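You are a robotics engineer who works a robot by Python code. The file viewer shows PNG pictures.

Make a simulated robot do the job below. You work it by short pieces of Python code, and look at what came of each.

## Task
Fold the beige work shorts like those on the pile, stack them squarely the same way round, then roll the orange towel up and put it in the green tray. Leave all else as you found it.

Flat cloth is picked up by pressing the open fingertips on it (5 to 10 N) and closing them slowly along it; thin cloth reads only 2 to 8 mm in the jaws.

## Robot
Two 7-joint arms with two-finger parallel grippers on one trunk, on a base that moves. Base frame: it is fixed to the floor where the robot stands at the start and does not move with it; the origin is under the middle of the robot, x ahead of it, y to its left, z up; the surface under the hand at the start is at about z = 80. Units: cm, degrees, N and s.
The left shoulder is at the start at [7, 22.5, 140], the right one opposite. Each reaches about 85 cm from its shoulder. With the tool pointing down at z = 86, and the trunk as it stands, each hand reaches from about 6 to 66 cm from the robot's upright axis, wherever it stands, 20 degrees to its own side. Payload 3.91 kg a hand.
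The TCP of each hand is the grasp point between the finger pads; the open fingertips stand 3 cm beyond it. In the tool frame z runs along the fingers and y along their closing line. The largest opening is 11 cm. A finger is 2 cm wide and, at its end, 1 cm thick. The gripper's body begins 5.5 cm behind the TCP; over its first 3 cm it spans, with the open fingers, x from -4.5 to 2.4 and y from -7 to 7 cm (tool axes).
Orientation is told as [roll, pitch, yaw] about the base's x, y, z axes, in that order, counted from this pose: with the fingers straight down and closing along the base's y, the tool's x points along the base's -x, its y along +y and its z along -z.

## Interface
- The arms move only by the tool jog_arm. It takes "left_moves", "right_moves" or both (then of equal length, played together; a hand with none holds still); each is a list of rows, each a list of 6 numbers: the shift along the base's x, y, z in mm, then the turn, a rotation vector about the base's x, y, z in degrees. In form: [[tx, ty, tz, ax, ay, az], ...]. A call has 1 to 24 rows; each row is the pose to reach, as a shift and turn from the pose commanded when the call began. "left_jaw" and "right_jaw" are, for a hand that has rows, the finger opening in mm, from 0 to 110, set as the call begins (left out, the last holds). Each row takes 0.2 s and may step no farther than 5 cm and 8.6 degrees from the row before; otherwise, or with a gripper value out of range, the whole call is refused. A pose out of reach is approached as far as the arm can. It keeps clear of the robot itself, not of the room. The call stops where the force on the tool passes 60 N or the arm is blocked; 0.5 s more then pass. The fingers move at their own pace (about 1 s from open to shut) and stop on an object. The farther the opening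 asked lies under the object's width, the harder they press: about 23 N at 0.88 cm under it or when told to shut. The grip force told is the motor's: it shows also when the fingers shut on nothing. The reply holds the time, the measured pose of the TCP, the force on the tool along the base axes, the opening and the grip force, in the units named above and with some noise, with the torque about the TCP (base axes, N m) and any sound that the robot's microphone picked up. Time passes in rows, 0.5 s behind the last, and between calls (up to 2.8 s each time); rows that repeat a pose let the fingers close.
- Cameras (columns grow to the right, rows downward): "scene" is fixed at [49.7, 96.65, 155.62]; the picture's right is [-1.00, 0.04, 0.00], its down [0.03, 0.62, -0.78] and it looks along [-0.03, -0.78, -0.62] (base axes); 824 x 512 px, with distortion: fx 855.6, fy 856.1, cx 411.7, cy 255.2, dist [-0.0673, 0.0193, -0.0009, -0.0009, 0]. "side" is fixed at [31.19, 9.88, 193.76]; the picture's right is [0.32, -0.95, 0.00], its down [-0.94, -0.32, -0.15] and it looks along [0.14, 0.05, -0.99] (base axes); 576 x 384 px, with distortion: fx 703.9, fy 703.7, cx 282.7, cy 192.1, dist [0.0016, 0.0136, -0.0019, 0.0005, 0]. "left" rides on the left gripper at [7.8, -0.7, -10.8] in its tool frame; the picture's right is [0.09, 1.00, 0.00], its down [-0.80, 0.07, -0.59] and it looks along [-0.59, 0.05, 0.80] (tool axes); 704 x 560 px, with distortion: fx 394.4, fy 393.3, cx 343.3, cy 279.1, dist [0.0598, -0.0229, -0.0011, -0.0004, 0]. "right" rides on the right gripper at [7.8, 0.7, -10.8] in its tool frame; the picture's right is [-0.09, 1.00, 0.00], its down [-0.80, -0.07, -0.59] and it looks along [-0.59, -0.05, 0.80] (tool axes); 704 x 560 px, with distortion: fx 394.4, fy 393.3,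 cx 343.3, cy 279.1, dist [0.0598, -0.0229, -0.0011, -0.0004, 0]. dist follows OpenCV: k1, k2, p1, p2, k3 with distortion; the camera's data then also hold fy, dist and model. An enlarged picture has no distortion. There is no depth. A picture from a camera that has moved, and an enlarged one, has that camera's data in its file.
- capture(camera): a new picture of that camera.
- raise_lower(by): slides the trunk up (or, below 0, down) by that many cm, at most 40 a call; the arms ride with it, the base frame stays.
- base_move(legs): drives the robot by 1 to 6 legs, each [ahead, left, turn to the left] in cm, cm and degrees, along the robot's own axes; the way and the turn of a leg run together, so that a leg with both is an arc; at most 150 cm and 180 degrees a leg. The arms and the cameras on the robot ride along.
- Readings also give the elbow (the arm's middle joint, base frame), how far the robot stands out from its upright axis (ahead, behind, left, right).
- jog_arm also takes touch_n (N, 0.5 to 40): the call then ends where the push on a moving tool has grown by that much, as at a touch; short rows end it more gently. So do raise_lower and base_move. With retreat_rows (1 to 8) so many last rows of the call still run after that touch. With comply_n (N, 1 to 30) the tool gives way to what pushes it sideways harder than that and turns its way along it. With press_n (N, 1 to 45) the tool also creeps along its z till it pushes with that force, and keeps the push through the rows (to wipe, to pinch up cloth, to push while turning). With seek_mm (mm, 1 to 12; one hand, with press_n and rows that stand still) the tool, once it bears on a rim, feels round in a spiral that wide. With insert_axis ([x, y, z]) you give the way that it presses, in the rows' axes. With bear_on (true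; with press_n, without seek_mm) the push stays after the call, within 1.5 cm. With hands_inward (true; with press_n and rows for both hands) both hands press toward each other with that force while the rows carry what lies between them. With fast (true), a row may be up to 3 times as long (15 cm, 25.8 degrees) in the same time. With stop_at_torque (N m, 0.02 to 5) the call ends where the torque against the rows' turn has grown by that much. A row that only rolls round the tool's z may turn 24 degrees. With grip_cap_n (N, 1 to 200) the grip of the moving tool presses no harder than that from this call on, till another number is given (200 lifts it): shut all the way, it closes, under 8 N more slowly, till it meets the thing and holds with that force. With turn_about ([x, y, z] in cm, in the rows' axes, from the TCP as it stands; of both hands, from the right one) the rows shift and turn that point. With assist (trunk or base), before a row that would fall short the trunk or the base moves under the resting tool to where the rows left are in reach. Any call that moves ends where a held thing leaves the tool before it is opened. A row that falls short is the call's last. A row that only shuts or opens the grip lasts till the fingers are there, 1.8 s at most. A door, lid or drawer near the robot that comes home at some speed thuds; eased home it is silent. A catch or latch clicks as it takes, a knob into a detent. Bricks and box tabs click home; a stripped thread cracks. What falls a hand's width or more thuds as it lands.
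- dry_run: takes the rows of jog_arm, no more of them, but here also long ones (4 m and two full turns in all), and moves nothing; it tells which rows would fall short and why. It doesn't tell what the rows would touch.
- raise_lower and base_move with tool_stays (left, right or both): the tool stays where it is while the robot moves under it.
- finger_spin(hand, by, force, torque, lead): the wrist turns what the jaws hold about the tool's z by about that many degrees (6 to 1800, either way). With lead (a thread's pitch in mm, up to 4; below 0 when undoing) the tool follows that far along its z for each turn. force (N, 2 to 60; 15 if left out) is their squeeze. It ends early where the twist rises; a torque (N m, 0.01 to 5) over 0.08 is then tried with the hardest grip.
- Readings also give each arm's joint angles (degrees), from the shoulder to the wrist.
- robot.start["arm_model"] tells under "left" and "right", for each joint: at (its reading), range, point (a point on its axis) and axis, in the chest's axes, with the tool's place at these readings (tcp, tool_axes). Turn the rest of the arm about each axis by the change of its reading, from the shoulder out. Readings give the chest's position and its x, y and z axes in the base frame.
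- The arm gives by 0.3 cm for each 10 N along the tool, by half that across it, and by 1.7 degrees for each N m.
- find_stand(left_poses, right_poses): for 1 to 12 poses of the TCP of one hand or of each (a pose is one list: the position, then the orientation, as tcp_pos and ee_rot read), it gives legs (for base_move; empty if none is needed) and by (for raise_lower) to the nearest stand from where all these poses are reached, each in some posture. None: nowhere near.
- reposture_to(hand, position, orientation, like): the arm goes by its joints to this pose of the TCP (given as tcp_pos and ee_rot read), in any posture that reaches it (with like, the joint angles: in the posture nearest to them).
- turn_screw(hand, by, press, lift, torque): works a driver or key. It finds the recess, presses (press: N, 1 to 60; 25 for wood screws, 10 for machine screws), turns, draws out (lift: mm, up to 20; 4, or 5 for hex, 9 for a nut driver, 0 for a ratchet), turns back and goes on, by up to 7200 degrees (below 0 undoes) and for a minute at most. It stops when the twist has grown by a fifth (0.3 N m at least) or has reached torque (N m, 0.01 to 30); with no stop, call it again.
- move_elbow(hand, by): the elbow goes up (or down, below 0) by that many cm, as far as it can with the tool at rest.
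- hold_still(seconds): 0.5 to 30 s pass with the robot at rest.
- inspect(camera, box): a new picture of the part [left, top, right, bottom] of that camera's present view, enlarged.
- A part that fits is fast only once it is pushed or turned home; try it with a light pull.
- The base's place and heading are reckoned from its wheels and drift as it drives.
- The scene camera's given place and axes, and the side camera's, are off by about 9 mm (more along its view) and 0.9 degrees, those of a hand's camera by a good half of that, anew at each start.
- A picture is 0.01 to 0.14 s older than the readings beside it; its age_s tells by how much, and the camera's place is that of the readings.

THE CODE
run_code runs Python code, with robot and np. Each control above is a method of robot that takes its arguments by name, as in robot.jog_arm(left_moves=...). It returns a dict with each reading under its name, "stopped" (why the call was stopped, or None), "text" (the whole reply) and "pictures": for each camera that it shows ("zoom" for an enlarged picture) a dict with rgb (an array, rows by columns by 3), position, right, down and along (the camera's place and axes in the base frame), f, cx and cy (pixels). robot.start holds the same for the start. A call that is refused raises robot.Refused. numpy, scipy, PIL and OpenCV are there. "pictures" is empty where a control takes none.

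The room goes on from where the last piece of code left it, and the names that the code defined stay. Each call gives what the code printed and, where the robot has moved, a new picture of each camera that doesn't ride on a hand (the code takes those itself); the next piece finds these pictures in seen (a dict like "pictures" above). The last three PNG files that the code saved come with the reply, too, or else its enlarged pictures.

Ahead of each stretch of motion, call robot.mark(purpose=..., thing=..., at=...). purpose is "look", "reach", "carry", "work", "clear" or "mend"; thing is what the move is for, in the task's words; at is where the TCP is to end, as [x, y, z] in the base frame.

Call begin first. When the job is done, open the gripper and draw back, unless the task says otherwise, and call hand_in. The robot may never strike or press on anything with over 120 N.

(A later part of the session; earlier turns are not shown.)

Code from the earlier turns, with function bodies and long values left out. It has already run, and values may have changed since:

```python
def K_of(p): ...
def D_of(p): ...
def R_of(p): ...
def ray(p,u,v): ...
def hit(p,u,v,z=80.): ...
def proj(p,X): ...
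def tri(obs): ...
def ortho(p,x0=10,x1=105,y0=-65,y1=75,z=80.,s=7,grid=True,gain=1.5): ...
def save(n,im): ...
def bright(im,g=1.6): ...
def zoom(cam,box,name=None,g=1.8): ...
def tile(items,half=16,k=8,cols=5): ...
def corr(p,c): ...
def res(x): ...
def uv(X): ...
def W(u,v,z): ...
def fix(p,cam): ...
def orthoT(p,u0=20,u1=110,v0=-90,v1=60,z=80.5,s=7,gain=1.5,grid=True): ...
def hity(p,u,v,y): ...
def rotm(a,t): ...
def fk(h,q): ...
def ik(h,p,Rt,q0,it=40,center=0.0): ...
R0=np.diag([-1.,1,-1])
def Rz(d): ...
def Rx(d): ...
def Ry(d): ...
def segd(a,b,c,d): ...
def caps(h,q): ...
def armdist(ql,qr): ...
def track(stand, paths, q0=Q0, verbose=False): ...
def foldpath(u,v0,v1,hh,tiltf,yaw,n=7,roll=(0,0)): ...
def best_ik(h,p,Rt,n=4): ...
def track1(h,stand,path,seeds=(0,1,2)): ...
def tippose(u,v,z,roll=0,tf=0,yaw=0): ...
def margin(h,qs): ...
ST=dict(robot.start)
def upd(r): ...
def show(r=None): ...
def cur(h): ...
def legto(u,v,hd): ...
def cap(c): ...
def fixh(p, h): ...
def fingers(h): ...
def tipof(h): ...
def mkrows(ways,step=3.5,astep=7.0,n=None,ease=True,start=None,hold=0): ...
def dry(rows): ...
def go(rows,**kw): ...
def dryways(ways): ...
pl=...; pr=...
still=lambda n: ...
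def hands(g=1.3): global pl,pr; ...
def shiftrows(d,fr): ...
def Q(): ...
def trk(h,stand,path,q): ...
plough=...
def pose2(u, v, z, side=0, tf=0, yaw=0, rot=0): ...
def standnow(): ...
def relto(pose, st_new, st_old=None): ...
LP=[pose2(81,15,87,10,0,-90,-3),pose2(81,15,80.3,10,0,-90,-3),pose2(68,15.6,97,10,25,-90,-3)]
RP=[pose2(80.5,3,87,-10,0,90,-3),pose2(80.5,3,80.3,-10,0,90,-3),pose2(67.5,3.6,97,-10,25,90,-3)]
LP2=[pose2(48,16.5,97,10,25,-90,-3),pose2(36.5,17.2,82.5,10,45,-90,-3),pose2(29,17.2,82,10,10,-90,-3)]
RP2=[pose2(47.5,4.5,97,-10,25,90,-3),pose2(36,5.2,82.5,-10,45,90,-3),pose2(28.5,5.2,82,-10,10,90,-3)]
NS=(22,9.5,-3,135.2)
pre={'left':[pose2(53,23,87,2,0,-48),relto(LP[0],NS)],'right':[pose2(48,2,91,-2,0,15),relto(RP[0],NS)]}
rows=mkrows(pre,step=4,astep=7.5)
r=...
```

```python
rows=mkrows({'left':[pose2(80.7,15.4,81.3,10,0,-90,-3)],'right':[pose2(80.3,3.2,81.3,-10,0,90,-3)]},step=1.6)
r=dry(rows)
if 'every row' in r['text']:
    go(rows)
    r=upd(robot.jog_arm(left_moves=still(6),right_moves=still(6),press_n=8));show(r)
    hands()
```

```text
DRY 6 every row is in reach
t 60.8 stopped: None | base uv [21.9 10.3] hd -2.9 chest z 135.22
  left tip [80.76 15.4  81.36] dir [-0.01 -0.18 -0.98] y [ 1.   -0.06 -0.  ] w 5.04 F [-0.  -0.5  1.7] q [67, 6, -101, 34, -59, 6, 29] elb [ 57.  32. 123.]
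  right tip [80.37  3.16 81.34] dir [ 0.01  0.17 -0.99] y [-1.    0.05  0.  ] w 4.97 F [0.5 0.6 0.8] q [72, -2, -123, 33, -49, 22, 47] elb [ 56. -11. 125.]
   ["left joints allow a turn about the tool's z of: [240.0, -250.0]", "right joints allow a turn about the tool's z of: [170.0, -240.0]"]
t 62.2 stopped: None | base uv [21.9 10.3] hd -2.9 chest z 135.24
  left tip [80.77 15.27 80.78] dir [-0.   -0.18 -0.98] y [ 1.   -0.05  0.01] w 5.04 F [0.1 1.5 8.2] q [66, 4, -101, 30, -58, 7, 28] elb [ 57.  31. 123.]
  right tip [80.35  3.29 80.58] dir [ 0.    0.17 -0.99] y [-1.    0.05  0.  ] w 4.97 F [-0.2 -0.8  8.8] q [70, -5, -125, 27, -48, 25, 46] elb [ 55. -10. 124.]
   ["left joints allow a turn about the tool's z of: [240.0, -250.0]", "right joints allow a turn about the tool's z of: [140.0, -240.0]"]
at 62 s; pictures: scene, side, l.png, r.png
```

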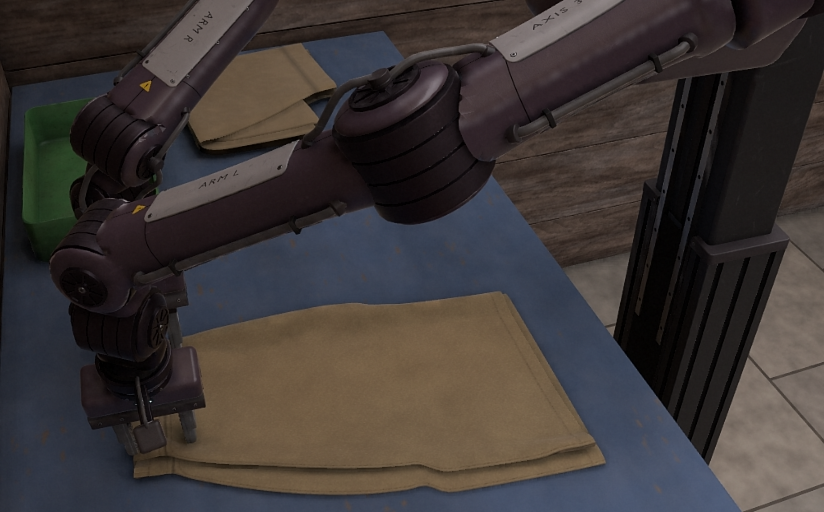

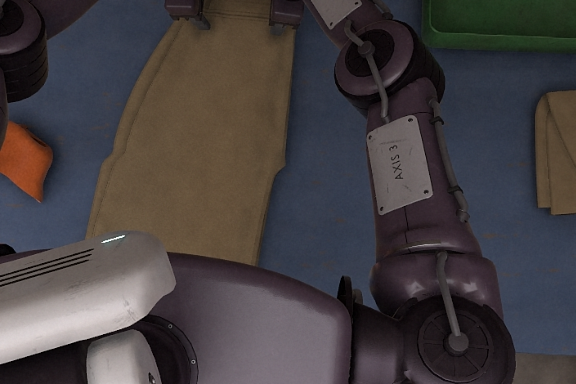

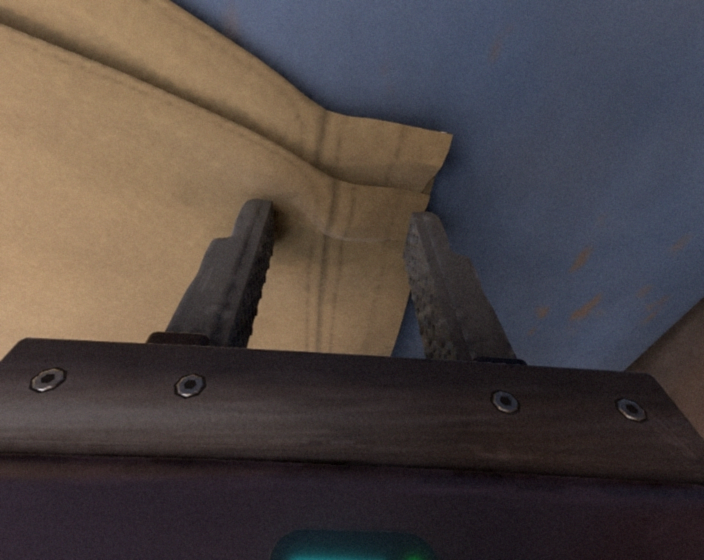

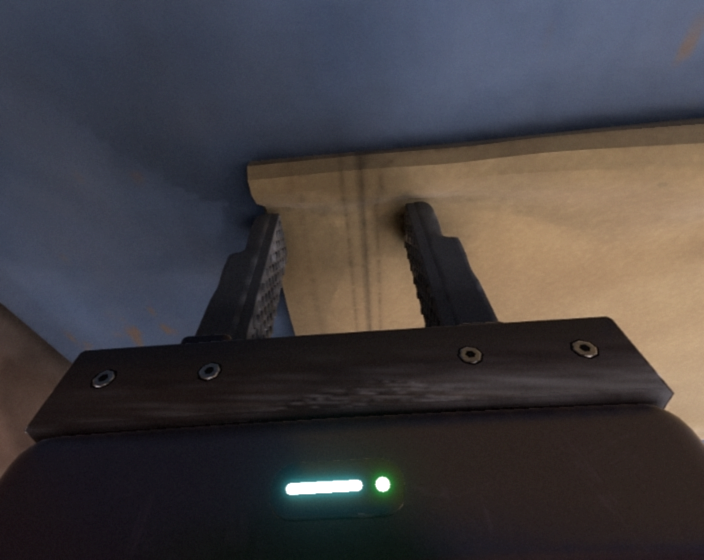

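```python
robot.mark(purpose='work',thing='beige work shorts',at=list(W(78.7,15.4,83.7)))
fr=list(np.clip((np.arange(17)-0.5)/14,0,1))
sr=shiftrows([-1.9,0.1,0],fr)
r=upd(robot.jog_arm(left_moves=sr,right_moves=sr,left_jaw=0,right_jaw=0,press_n=8,grip_cap_n=7.5));show(r)
print(r['left_grasp_force'],r['right_grasp_force'])
hands();zoom('scene',[100,380,240,490],'a.png',2)
```

```text
t 70.2 stopped: None | base uv [21.9 10.3] hd -2.9 chest z 135.23
  left tip [78.89 15.32 80.75] dir [ 0.   -0.17 -0.98] y [ 1.   -0.05  0.01] w 0.78 F [ 3.1 -1.6  8.4] q [66, 11, -98, 43, -58, 1, 32] elb [ 57.  35. 123.]
  right tip [78.63  3.54 80.64] dir [ 0.02  0.18 -0.98] y [-1.    0.05 -0.01] w 1.22 F [7.4 0.8 8.9] q [72, 2, -119, 41, -48, 16, 48] elb [ 56. -13. 125.]
   ["left joints allow a turn about the tool's z of: [240.0, -250.0]", "right joints allow a turn about the tool's z of: [230.0, -240.0]"]
7.0 6.2
at 70 s; pictures: scene, side, l.png, r.png, a.png
```

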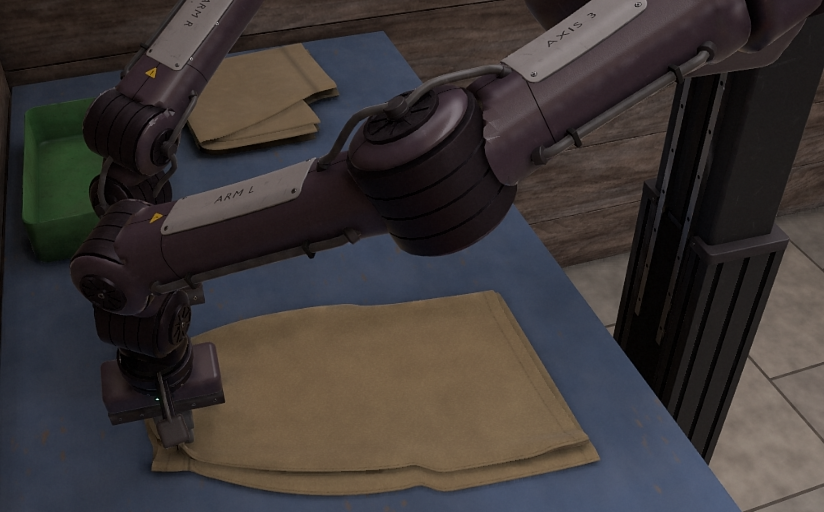

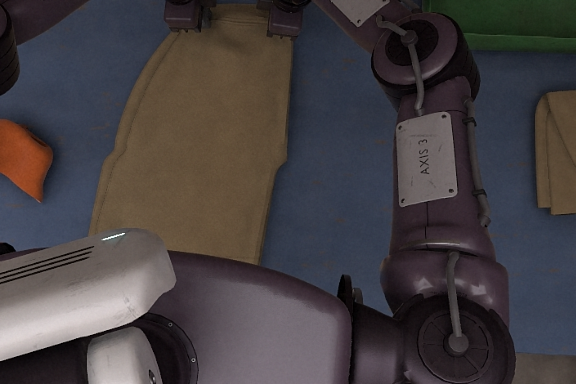

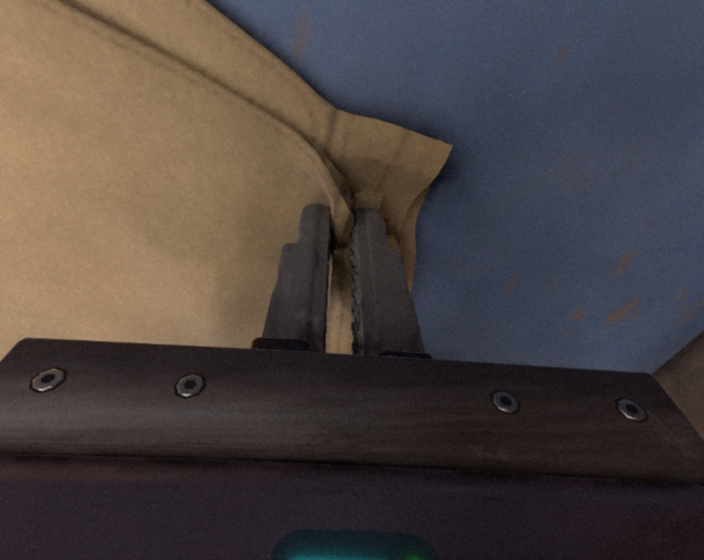

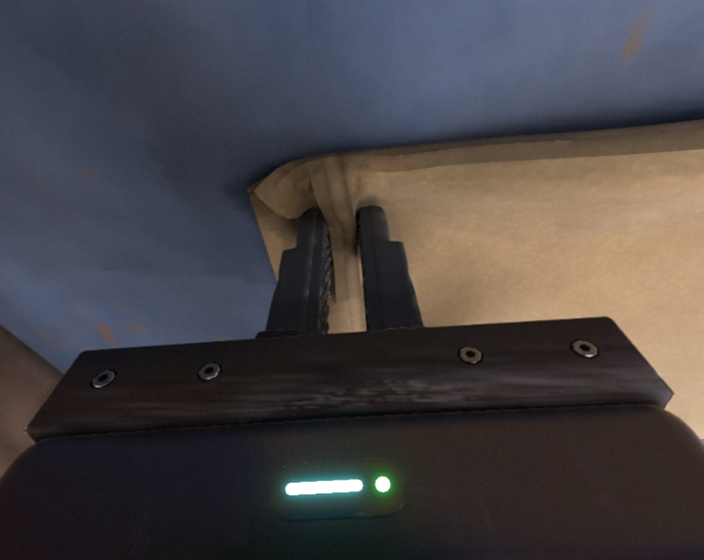

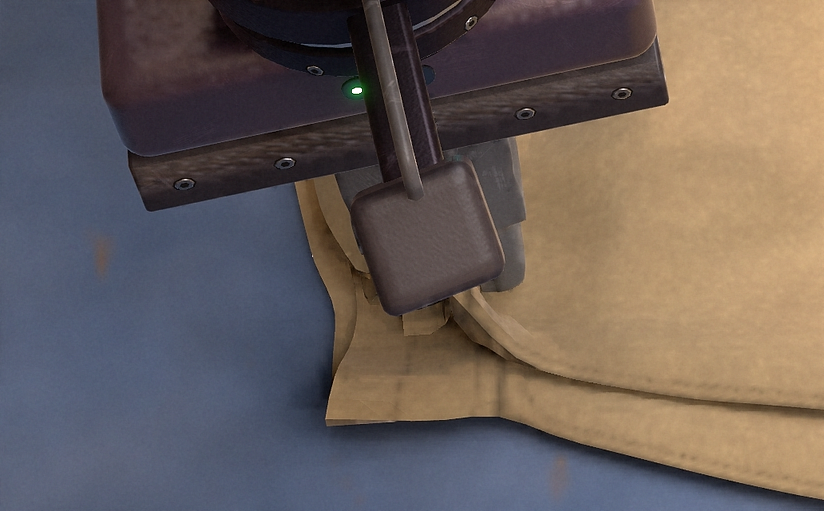

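```python
a=zoom('left',[260,90,500,330],'a.png',1.7)
b=zoom('right',[220,120,460,350],'b.png',1.7)
save('c.png',np.hstack([orthoT(pl,72,88,10,24,z=80.4,s=36,gain=1.6),orthoT(pr,72,88,-3,11,z=80.4,s=36,gain=1.6)]))
print(ST['left_ft_torque'],ST['right_ft_torque'])
```

```text
[0.19, -0.16, 0.24] [-0.34, 0.32, 0.01]
at 70 s; pictures: a.png, b.png, c.png
```

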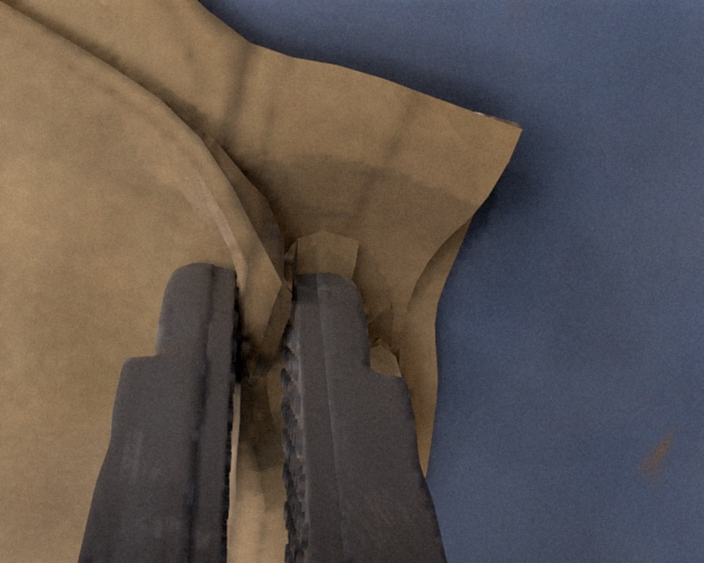

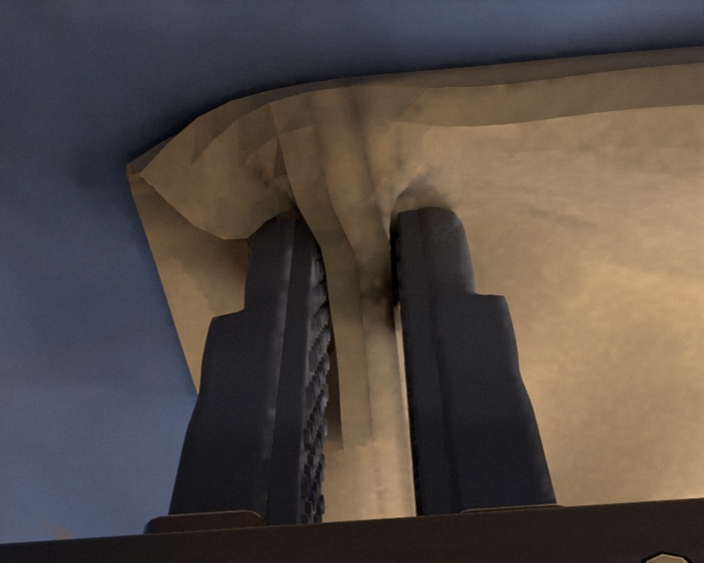

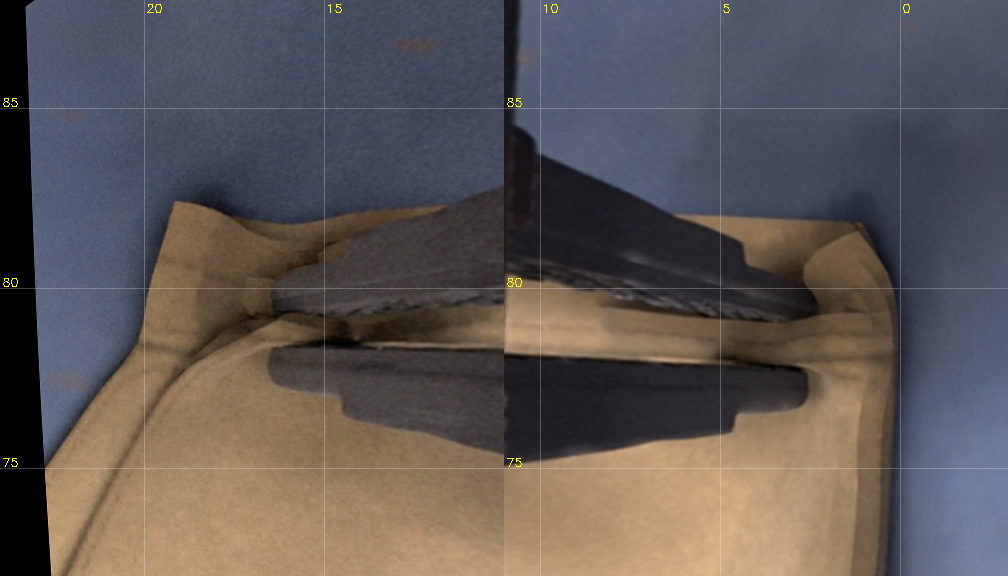

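```python
rows=mkrows({'left':[pose2(77.8,15.4,85.5,10,6,-90,-3)],'right':[pose2(77.5,3.6,85.4,-10,6,90,-3)]},step=1.5)
rows={k:still(2)+v for k,v in rows.items()}
go(rows,left_jaw=0,right_jaw=0,grip_cap_n=200)
print(ST['left_grasp_force'],ST['right_grasp_force'])
hands(1.6);zoom('scene',[100,360,260,490],'a.png',2)
```

```text
t 72.6 stopped: None | base uv [21.9 10.3] hd -2.9 chest z 135.22
  left tip [77.7  15.51 85.14] dir [ 0.08 -0.18 -0.98] y [ 0.99 -0.06  0.09] w 0.41 F [ 0.5 -1.3 -1.1] q [68, 22, -95, 65, -58, -8, 38] elb [ 57.  41. 124.]
  right tip [77.27  3.58 84.94] dir [ 0.1   0.16 -0.98] y [-0.99  0.05 -0.09] w 1.08 F [ 1.4 -1.2 -2.8] q [78, 13, -115, 64, -49, 2, 54] elb [ 56. -19. 128.]
   ["left joints allow a turn about the tool's z of: [240.0, -230.0]", "right joints allow a turn about the tool's z of: [220.0, -250.0]"]
23.2 22.6
at 73 s; pictures: scene, side, l.png, r.png, a.png
```

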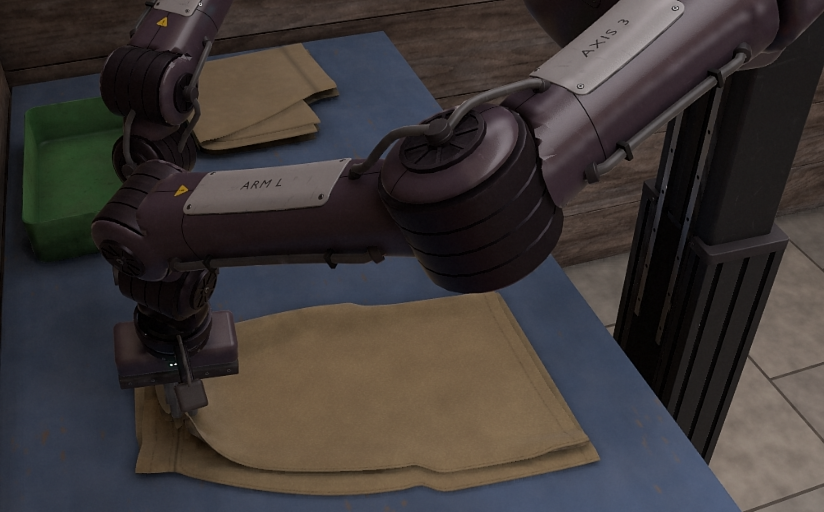

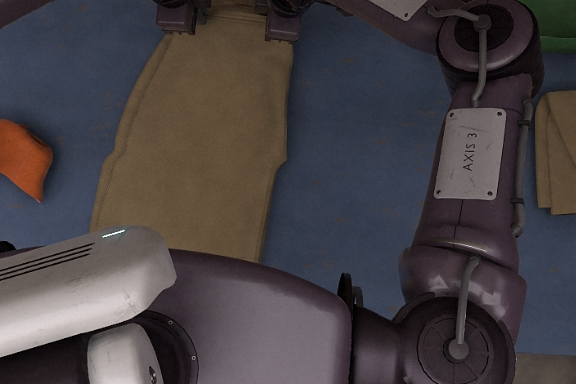

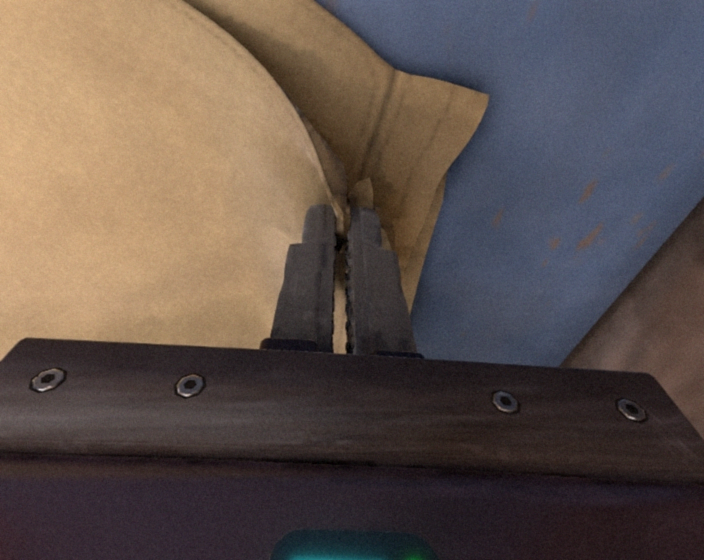

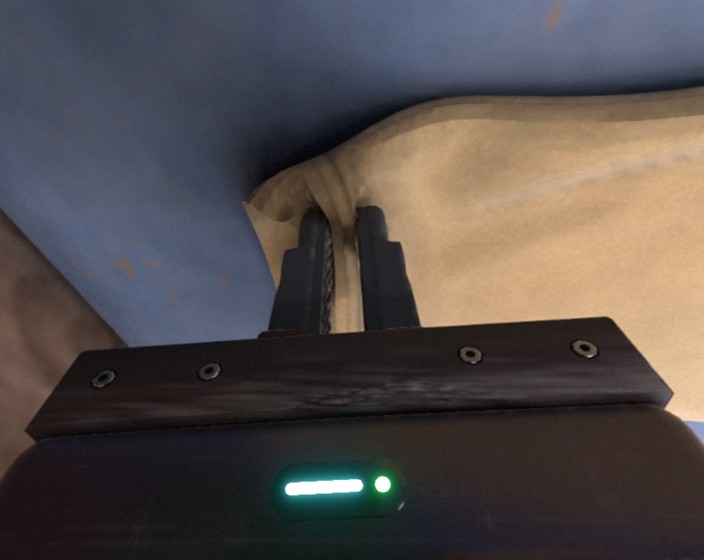

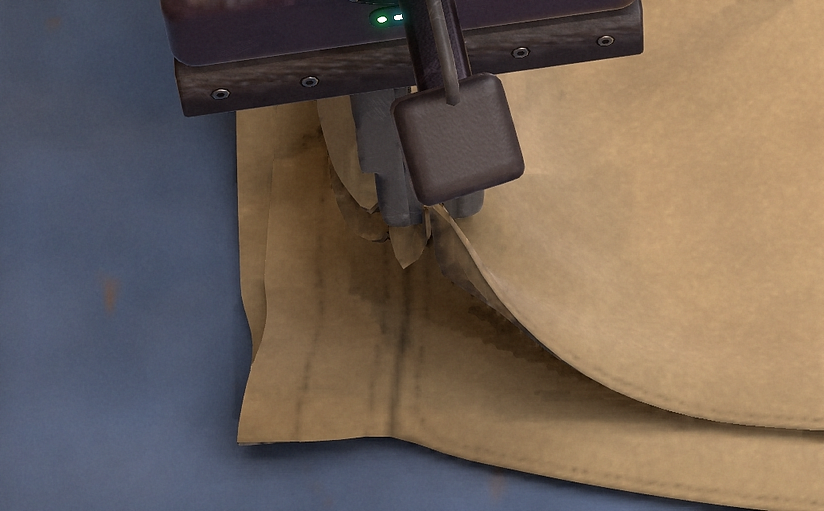

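```python
robot.mark(purpose='mend',thing='beige work shorts',at=list(W(81.2,16,83.3)))
rows=mkrows({'left':[pose2(78.9,15.6,81.3,6,0,-90,-3)],'right':[pose2(78.6,3.6,80.9,-10,0,90,-3)]},step=1.5)
r=dry(rows)
dryways({'left':[pose2(78.9,15.6,81.3,6,0,-90,-3),pose2(81.3,16,82.5,2,-6,-90,-3),pose2(81.3,16,80.2,2,-6,-90,-3),pose2(78.9,16,80.2,2,-14,-90,-3)],'right':[pose2(78.6,3.6,80.9,-10,0,90,-3)]*4})
if 'every row' in r['text']:
    go(rows)
    rows=mkrows({'left':[pose2(81.3,16,82.6,2,-6,-90,-3)]},n=3,ease=False)
    go({'left_moves':still(2)+rows['left_moves']},left_jaw=62)
    hands(1.6)
    save('a.png',orthoT(pl,72,88,8,24,z=80.4,s=36,gain=1.6))
```

```text
DRY 5 every row is in reach
DRY every row is in reach
t 74.0 stopped: None | base uv [21.9 10.3] hd -2.9 chest z 135.23
  left tip [78.93 15.52 81.34] dir [ 0.  -0.1 -1. ] y [ 1.   -0.06  0.01] w 0.41 F [-1.4 -1.8  0.9] q [67, 9, -98, 42, -61, -2, 33] elb [ 57.  34. 123.]
  right tip [78.63  3.63 80.87] dir [ 0.02  0.18 -0.98] y [-1.    0.05 -0.01] w 1.08 F [-1.2  0.8  0.6] q [72, 3, -117, 42, -49, 14, 47] elb [ 56. -14. 125.]
   ["left joints allow a turn about the tool's z of: [240.0, -250.0]", "right joints allow a turn about the tool's z of: [230.0, -240.0]"]
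t 78.6 stopped: None | base uv [21.9 10.3] hd -2.9 chest z 135.15
  left tip [81.39 16.04 82.46] dir [-0.11 -0.03 -0.99] y [ 0.99 -0.05 -0.11] w 6.23 F [-1.6 -0.4 -1. ] q [49, -4, -14, 24, -45, -74, -34] elb [ 54.  29. 117.]
  right tip [78.66  3.61 80.9 ] dir [ 0.02  0.18 -0.98] y [-1.    0.05 -0.01] w 1.08 F [-0.1  0.3  0.2] q [72, 3, -117, 42, -50, 14, 47] elb [ 56. -14. 125.]
   ["left joints allow a turn about the tool's z of: [140.0, -170.0]"]
at 79 s; pictures: scene, side, l.png, r.png, a.png
```

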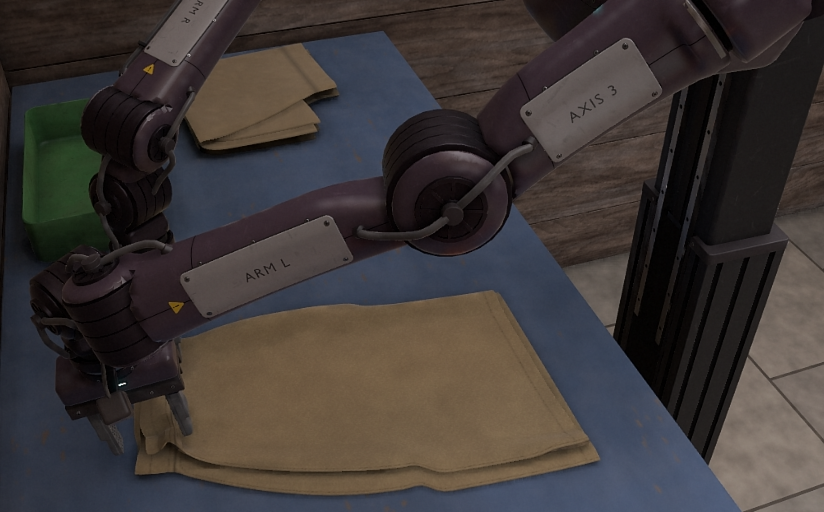

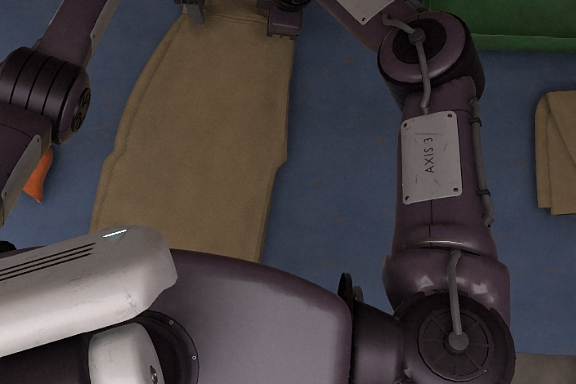

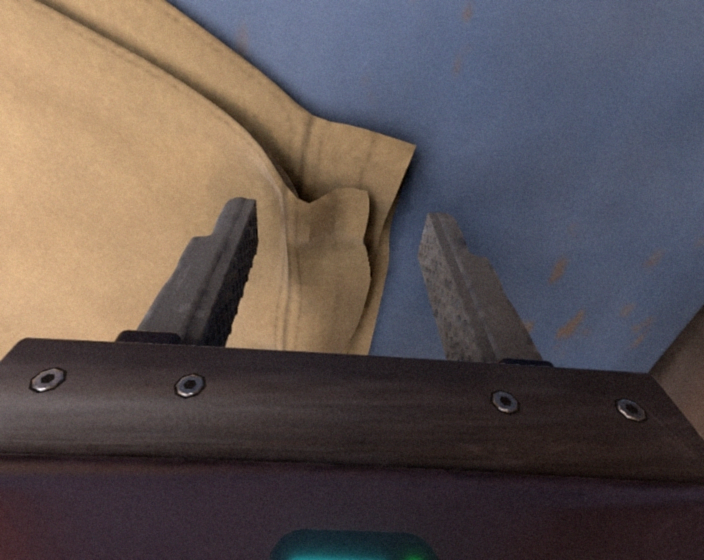

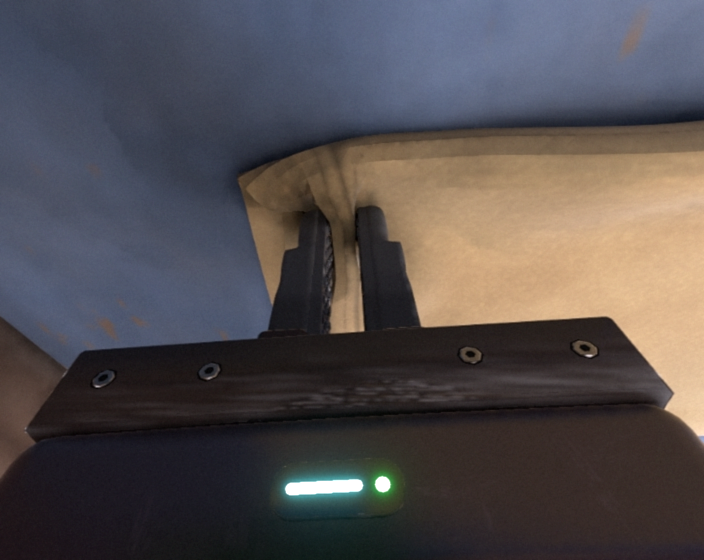

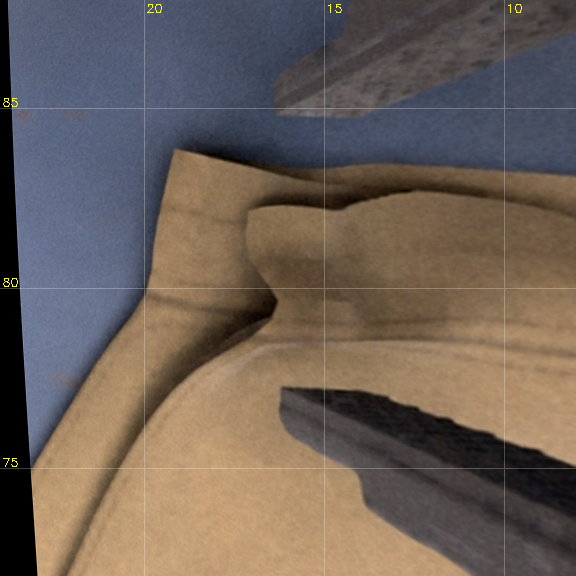

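```python
rows=mkrows({'left':[pose2(79.6,15.6,82.0,2,-4,-90,-3),pose2(79.6,15.6,80.9,2,-4,-90,-3)]},step=1.2)
go(rows)
r=upd(robot.jog_arm(left_moves=still(6),press_n=8));show(r);print(ST['left_ft_torque'])
hands(1.6)
```

```text
t 79.9 stopped: None | base uv [21.9 10.3] hd -2.9 chest z 135.15
  left tip [79.5  15.65 80.98] dir [-0.07 -0.03 -1.  ] y [ 1.   -0.05 -0.07] w 6.23 F [-0.3 -0.3  0.3] q [42, -2, -17, 34, -49, -73, -28] elb [ 51.  29. 114.]
  right tip [78.63  3.63 80.9 ] dir [ 0.02  0.18 -0.98] y [-1.    0.05 -0.01] w 1.08 F [-0.6 -0.   0. ] q [72, 3, -117, 42, -50, 14, 47] elb [ 56. -14. 125.]
   ["left joints allow a turn about the tool's z of: [160.0, -150.0]"]
t 81.3 stopped: None | base uv [21.9 10.3] hd -2.9 chest z 135.16
  left tip [79.49 15.59 80.5 ] dir [-0.06 -0.03 -1.  ] y [ 1.   -0.05 -0.06] w 6.19 F [-2.8  0.3  8.1] q [42, -2, -19, 34, -48, -72, -29] elb [ 51.  29. 114.]
  right tip [78.58  3.63 80.92] dir [ 0.02  0.18 -0.98] y [-1.    0.05 -0.01] w 1.08 F [0.  0.1 0.3] q [72, 3, -117, 42, -49, 14, 47] elb [ 56. -14. 125.]
   ["left joints allow a turn about the tool's z of: [160.0, -140.0]"]
[0.28, -0.29, 0.25]
at 81 s; pictures: scene, side, l.png, r.png
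```

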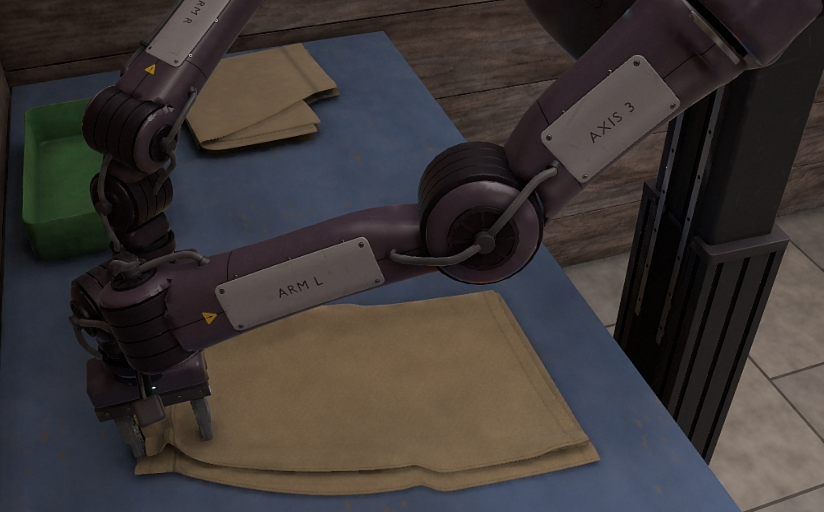

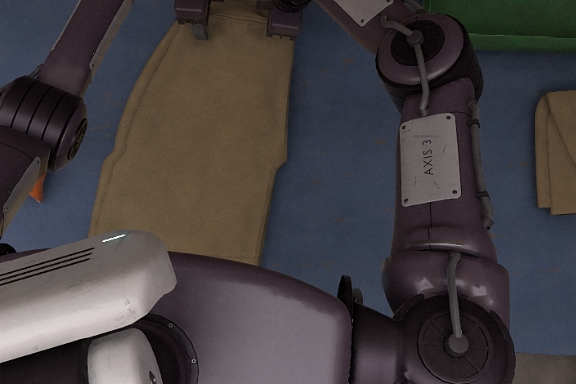

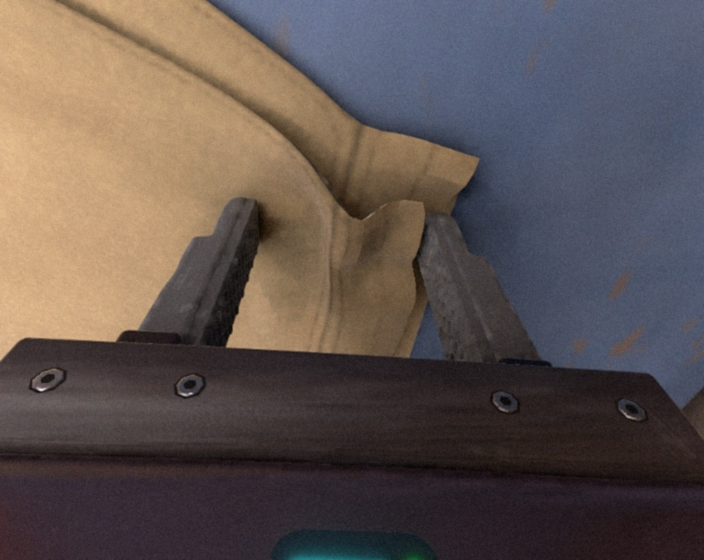

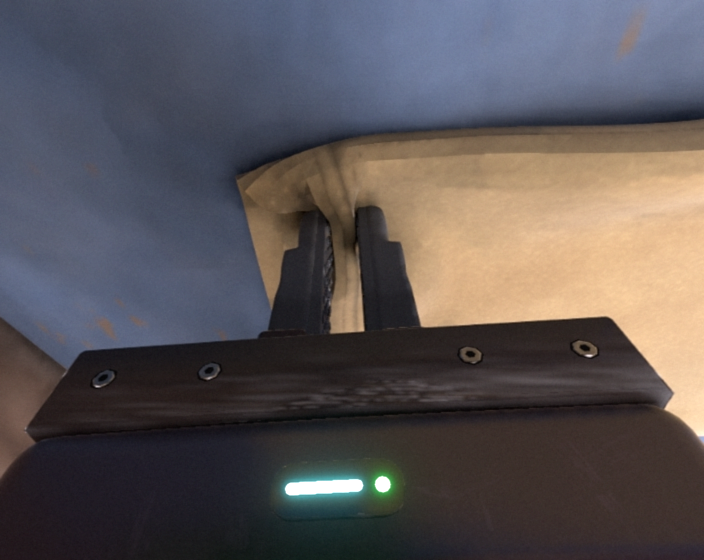

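```python
t=tipof('left')
rows=mkrows({'left':[pose2(t[0]-2.45,t[1]+0.1,t[2],2,-10,-90,-3)]},n=17,ease=False)
rows={'left_moves':still(1)+rows['left_moves']}
go(rows,left_jaw=0,press_n=8,grip_cap_n=7.5)
print(ST['left_grasp_force'])
hands(1.6);zoom('scene',[100,380,240,490],'a.png',2)
```

```text
t 89.3 stopped: None | base uv [21.9 10.3] hd -2.9 chest z 135.16
  left tip [77.36 15.62 80.52] dir [-0.17 -0.03 -0.99] y [ 0.98 -0.05 -0.17] w 1.59 F [2.8 1.1 6.7] q [44, -4, -14, 29, -51, -76, -28] elb [ 52.  29. 115.]
  right tip [78.63  3.61 80.91] dir [ 0.02  0.18 -0.98] y [-1.    0.05 -0.01] w 1.08 F [-0.5  0.9 -0.9] q [72, 3, -117, 42, -49, 14, 47] elb [ 56. -14. 125.]
   ["left joints allow a turn about the tool's z of: [150.0, -160.0]"]
6.1
at 89 s; pictures: scene, side, l.png, r.png, a.png
```

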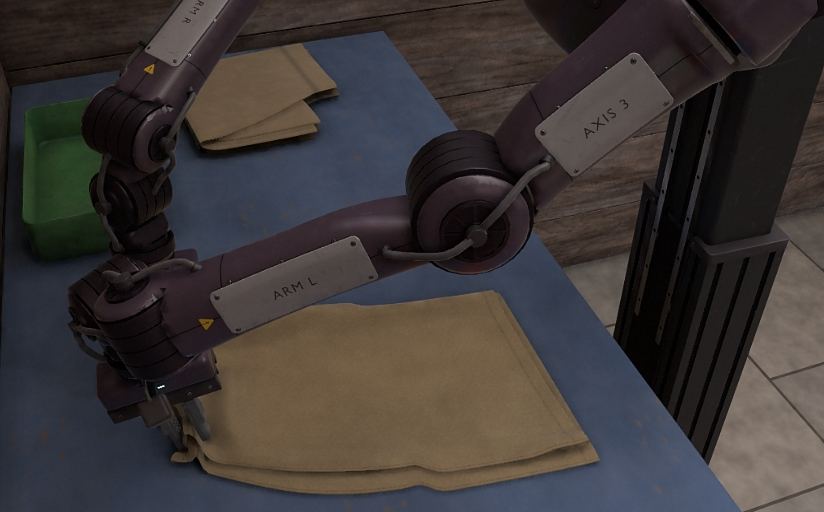

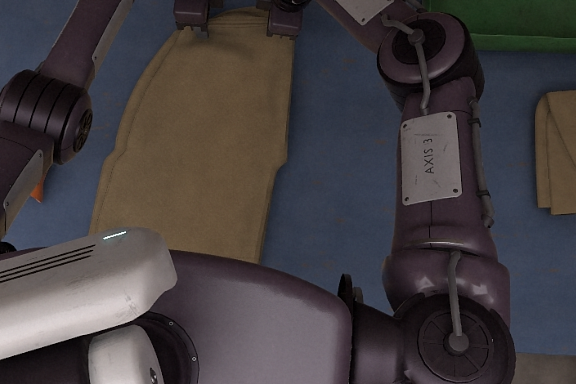

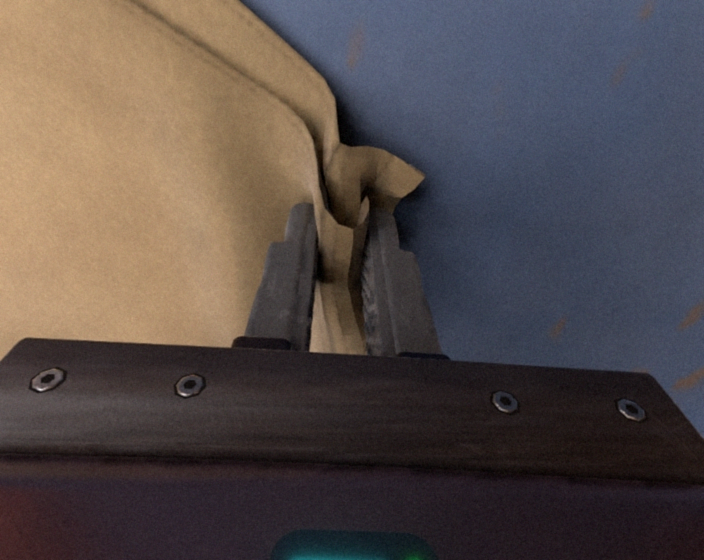

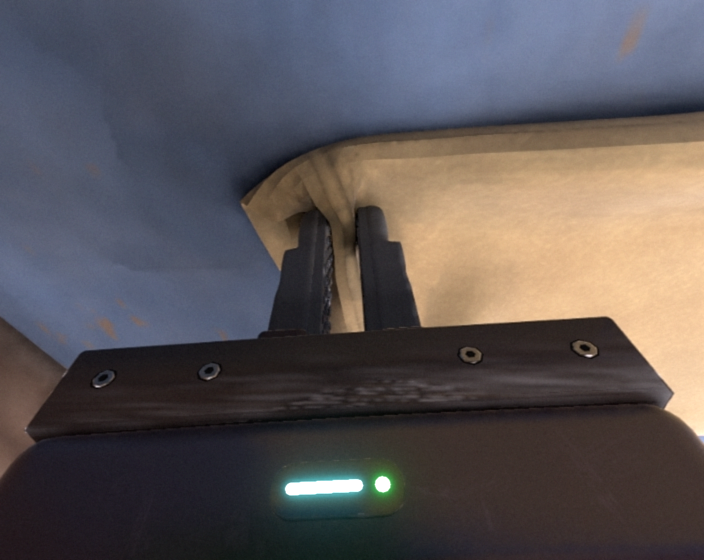

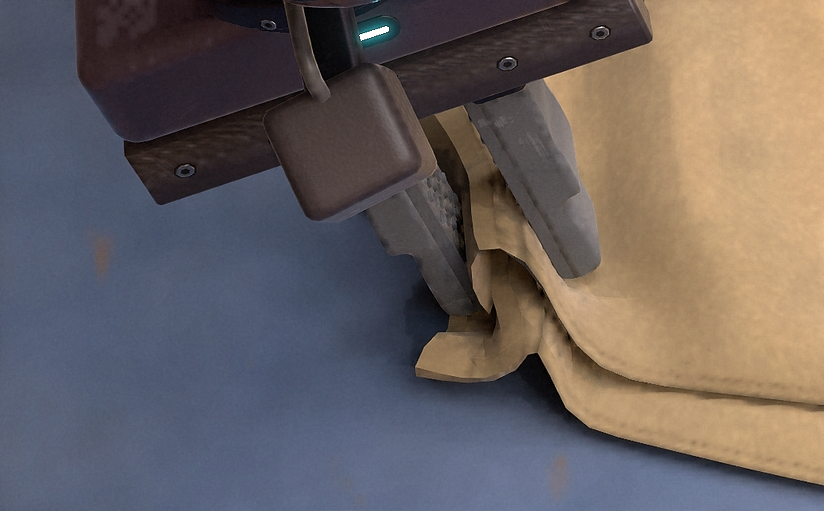

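```python
rows=mkrows({'left':[pose2(75.5,15.7,86,5,0,-90,-3),pose2(67.3,16.1,94,8,22,-90,-3)],'right':[pose2(76.8,3.7,86.4,-10,6,90,-3),pose2(67.8,4.1,95,-10,22,90,-3)]},step=2.5)
rows={k:still(2)+v for k,v in rows.items()}
r=dry(rows)
if 'every row' in r['text']:
    robot.mark(purpose='work',thing='beige work shorts',at=list(W(37,17.5,85)))
    go(rows,left_jaw=0,right_jaw=0,grip_cap_n=200)
    hands(1.6)
```

```text
DRY 12 every row is in reach
t 93.1 stopped: None | base uv [21.9 10.3] hd -2.9 chest z 135.17
  left tip [66.91 16.18 93.51] dir [ 0.35 -0.16 -0.92] y [ 0.93 -0.05  0.36] w 0.76 F [ 1.4  0.7 -0.4] q [-6, 1, -10, 115, -48, -85, -33] elb [ 29.  32. 105.]
  right tip [67.81  4.17 94.99] dir [ 0.37  0.15 -0.92] y [-0.93  0.05 -0.37] w 1.08 F [-0.3  0.2 -2.7] q [88, 29, -113, 111, -52, -29, 73] elb [ 54. -27. 133.]
   ["left joints allow a turn about the tool's z of: [170.0, -320.0]", "right joints allow a turn about the tool's z of: [110.0, -260.0]"]
at 93 s; pictures: scene, side, l.png, r.png
```

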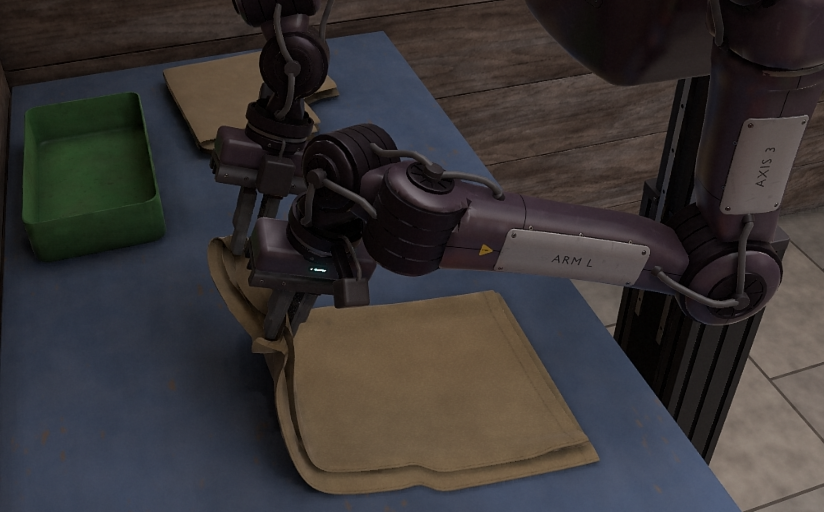

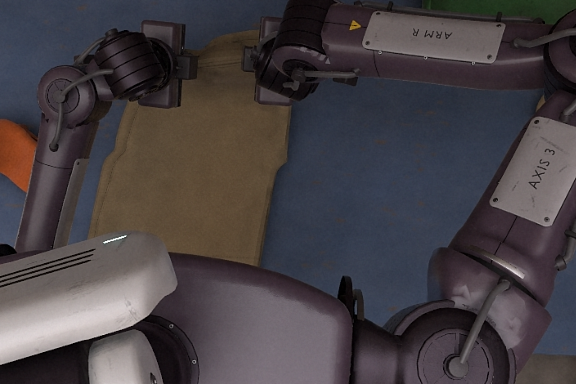

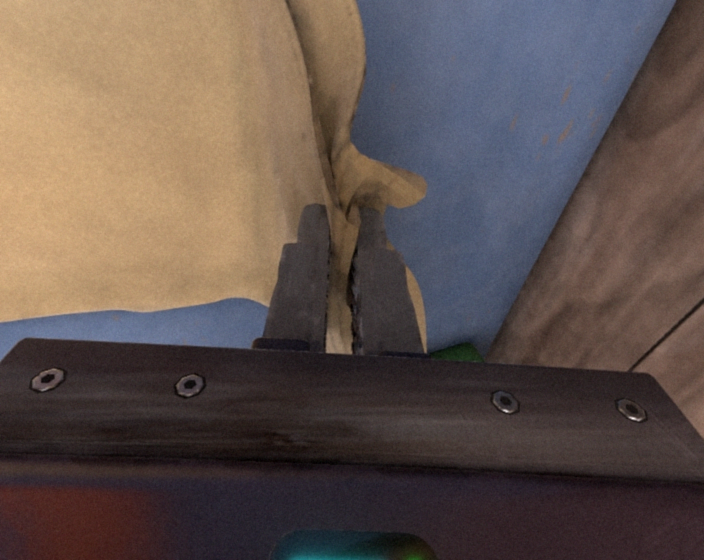

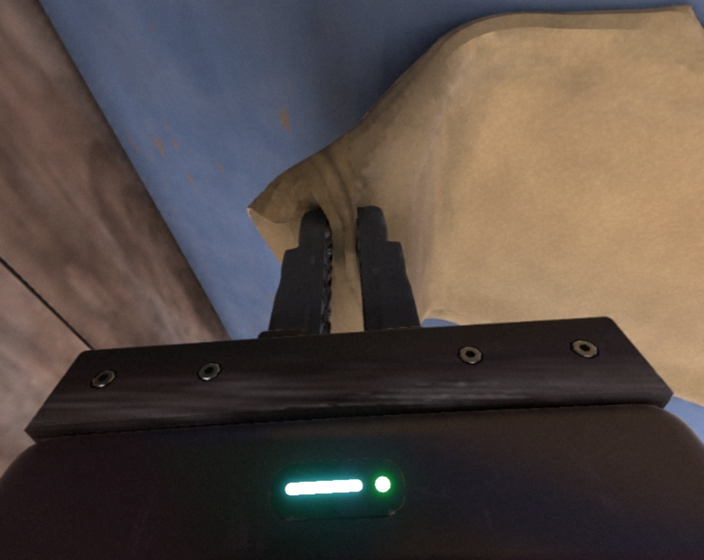

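```python
NS=(3,11.3,-2.9)
LP2=[pose2(43.5,17.3,89,8,34,-90,-3),pose2(40.3,17.5,83.5,8,45,-90,-3),pose2(39,17.5,82.6,8,50,-90,-3),pose2(29,18,82,8,10,-90,-3)]
RP2=[pose2(42,5.3,89.5,-10,34,90,-3),pose2(37.6,5.6,83.5,-10,45,90,-3),pose2(36.5,5.6,82.6,-10,50,90,-3),pose2(27,6,82,-10,10,90,-3)]
r=dryways({'left':[relto(p,NS) for p in LP2],'right':[relto(p,NS) for p in RP2]})
```

```text
DRY every row is in reach
at 93 s; pictures: scene, side
```

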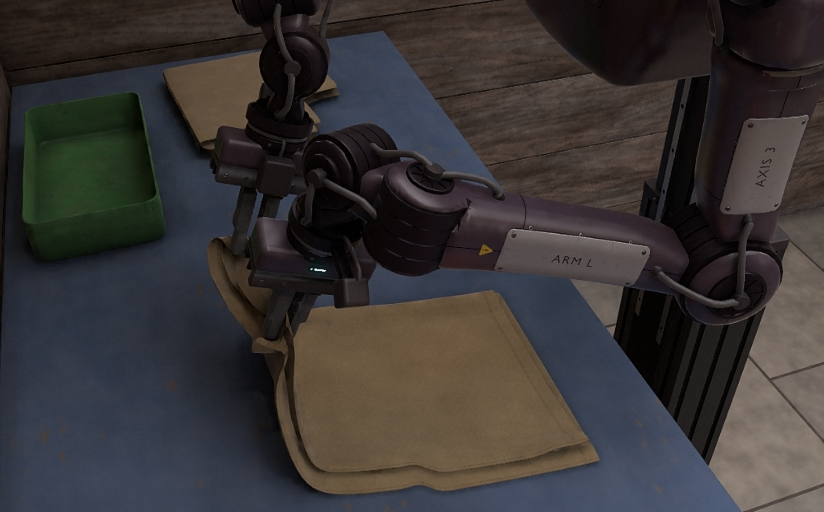

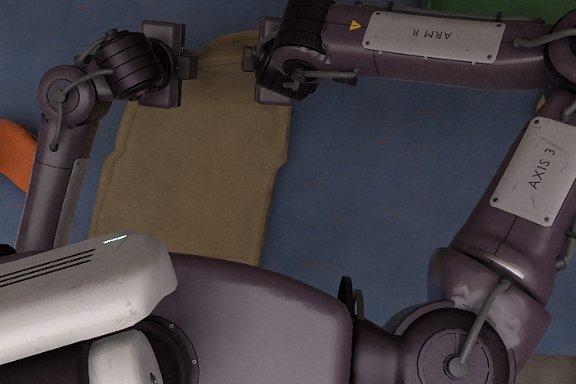

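```python
r=upd(robot.base_move(legs=[legto(*NS)]));show(r)
rows=mkrows({'left':[pose2(43.8,17.3,89,8,34,-90,-3),pose2(40.8,17.5,83.6,8,45,-90,-3)],'right':[pose2(42.5,5.3,89.5,-10,34,90,-3),pose2(38.6,5.6,83.6,-10,45,90,-3)]},step=2.2)
r=dry(rows)
if 'every row' in r['text']:
    go(rows);hands(1.6)
    sc=cap('scene');sd=cap('side')
    save('a.png',np.hstack([orthoT(sd,25,70,-5,40,z=81,s=12),orthoT(sc,25,70,-5,40,z=81,s=12)]))
```

```text
t 95.3 stopped: None | base uv [ 3.1 11.3] hd -2.8 chest z 135.17
  left tip [47.86 17.1  93.49] dir [ 0.35 -0.15 -0.92] y [ 0.93 -0.05  0.36] w 0.76 F [ 0.2 -0.3 -1.2] q [-6, 2, -11, 115, -48, -85, -33] elb [ 10.  34. 105.]
  right tip [48.71  5.07 95.03] dir [ 0.37  0.15 -0.92] y [-0.93  0.05 -0.37] w 1.08 F [ 0.5  0.2 -3.2] q [88, 30, -113, 111, -52, -29, 72] elb [ 35. -26. 133.]
DRY 10 every row is in reach
t 98.9 stopped: None | base uv [ 3.1 11.3] hd -2.8 chest z 135.14
  left tip [40.83 17.52 83.64] dir [ 0.69 -0.18 -0.7 ] y [ 0.71 -0.04  0.7 ] w 0.76 F [ 1.3 -1.4  0.1] q [10, 42, -84, 109, 45, -45, -46] elb [ 16.  52. 112.]
  right tip [38.66  5.6  83.65] dir [ 0.7   0.14 -0.7 ] y [-0.71  0.03 -0.71] w 0.99 F [ 1.8 -1.7 -1.2] q [65, 19, -147, 108, 41, -71, 13] elb [ 33. -22. 121.]
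   ["left joints allow a turn about the tool's z of: [180.0, -270.0]", "right joints allow a turn about the tool's z of: [270.0, -190.0]"]
at 99 s; pictures: scene, side, l.png, r.png, a.png
```

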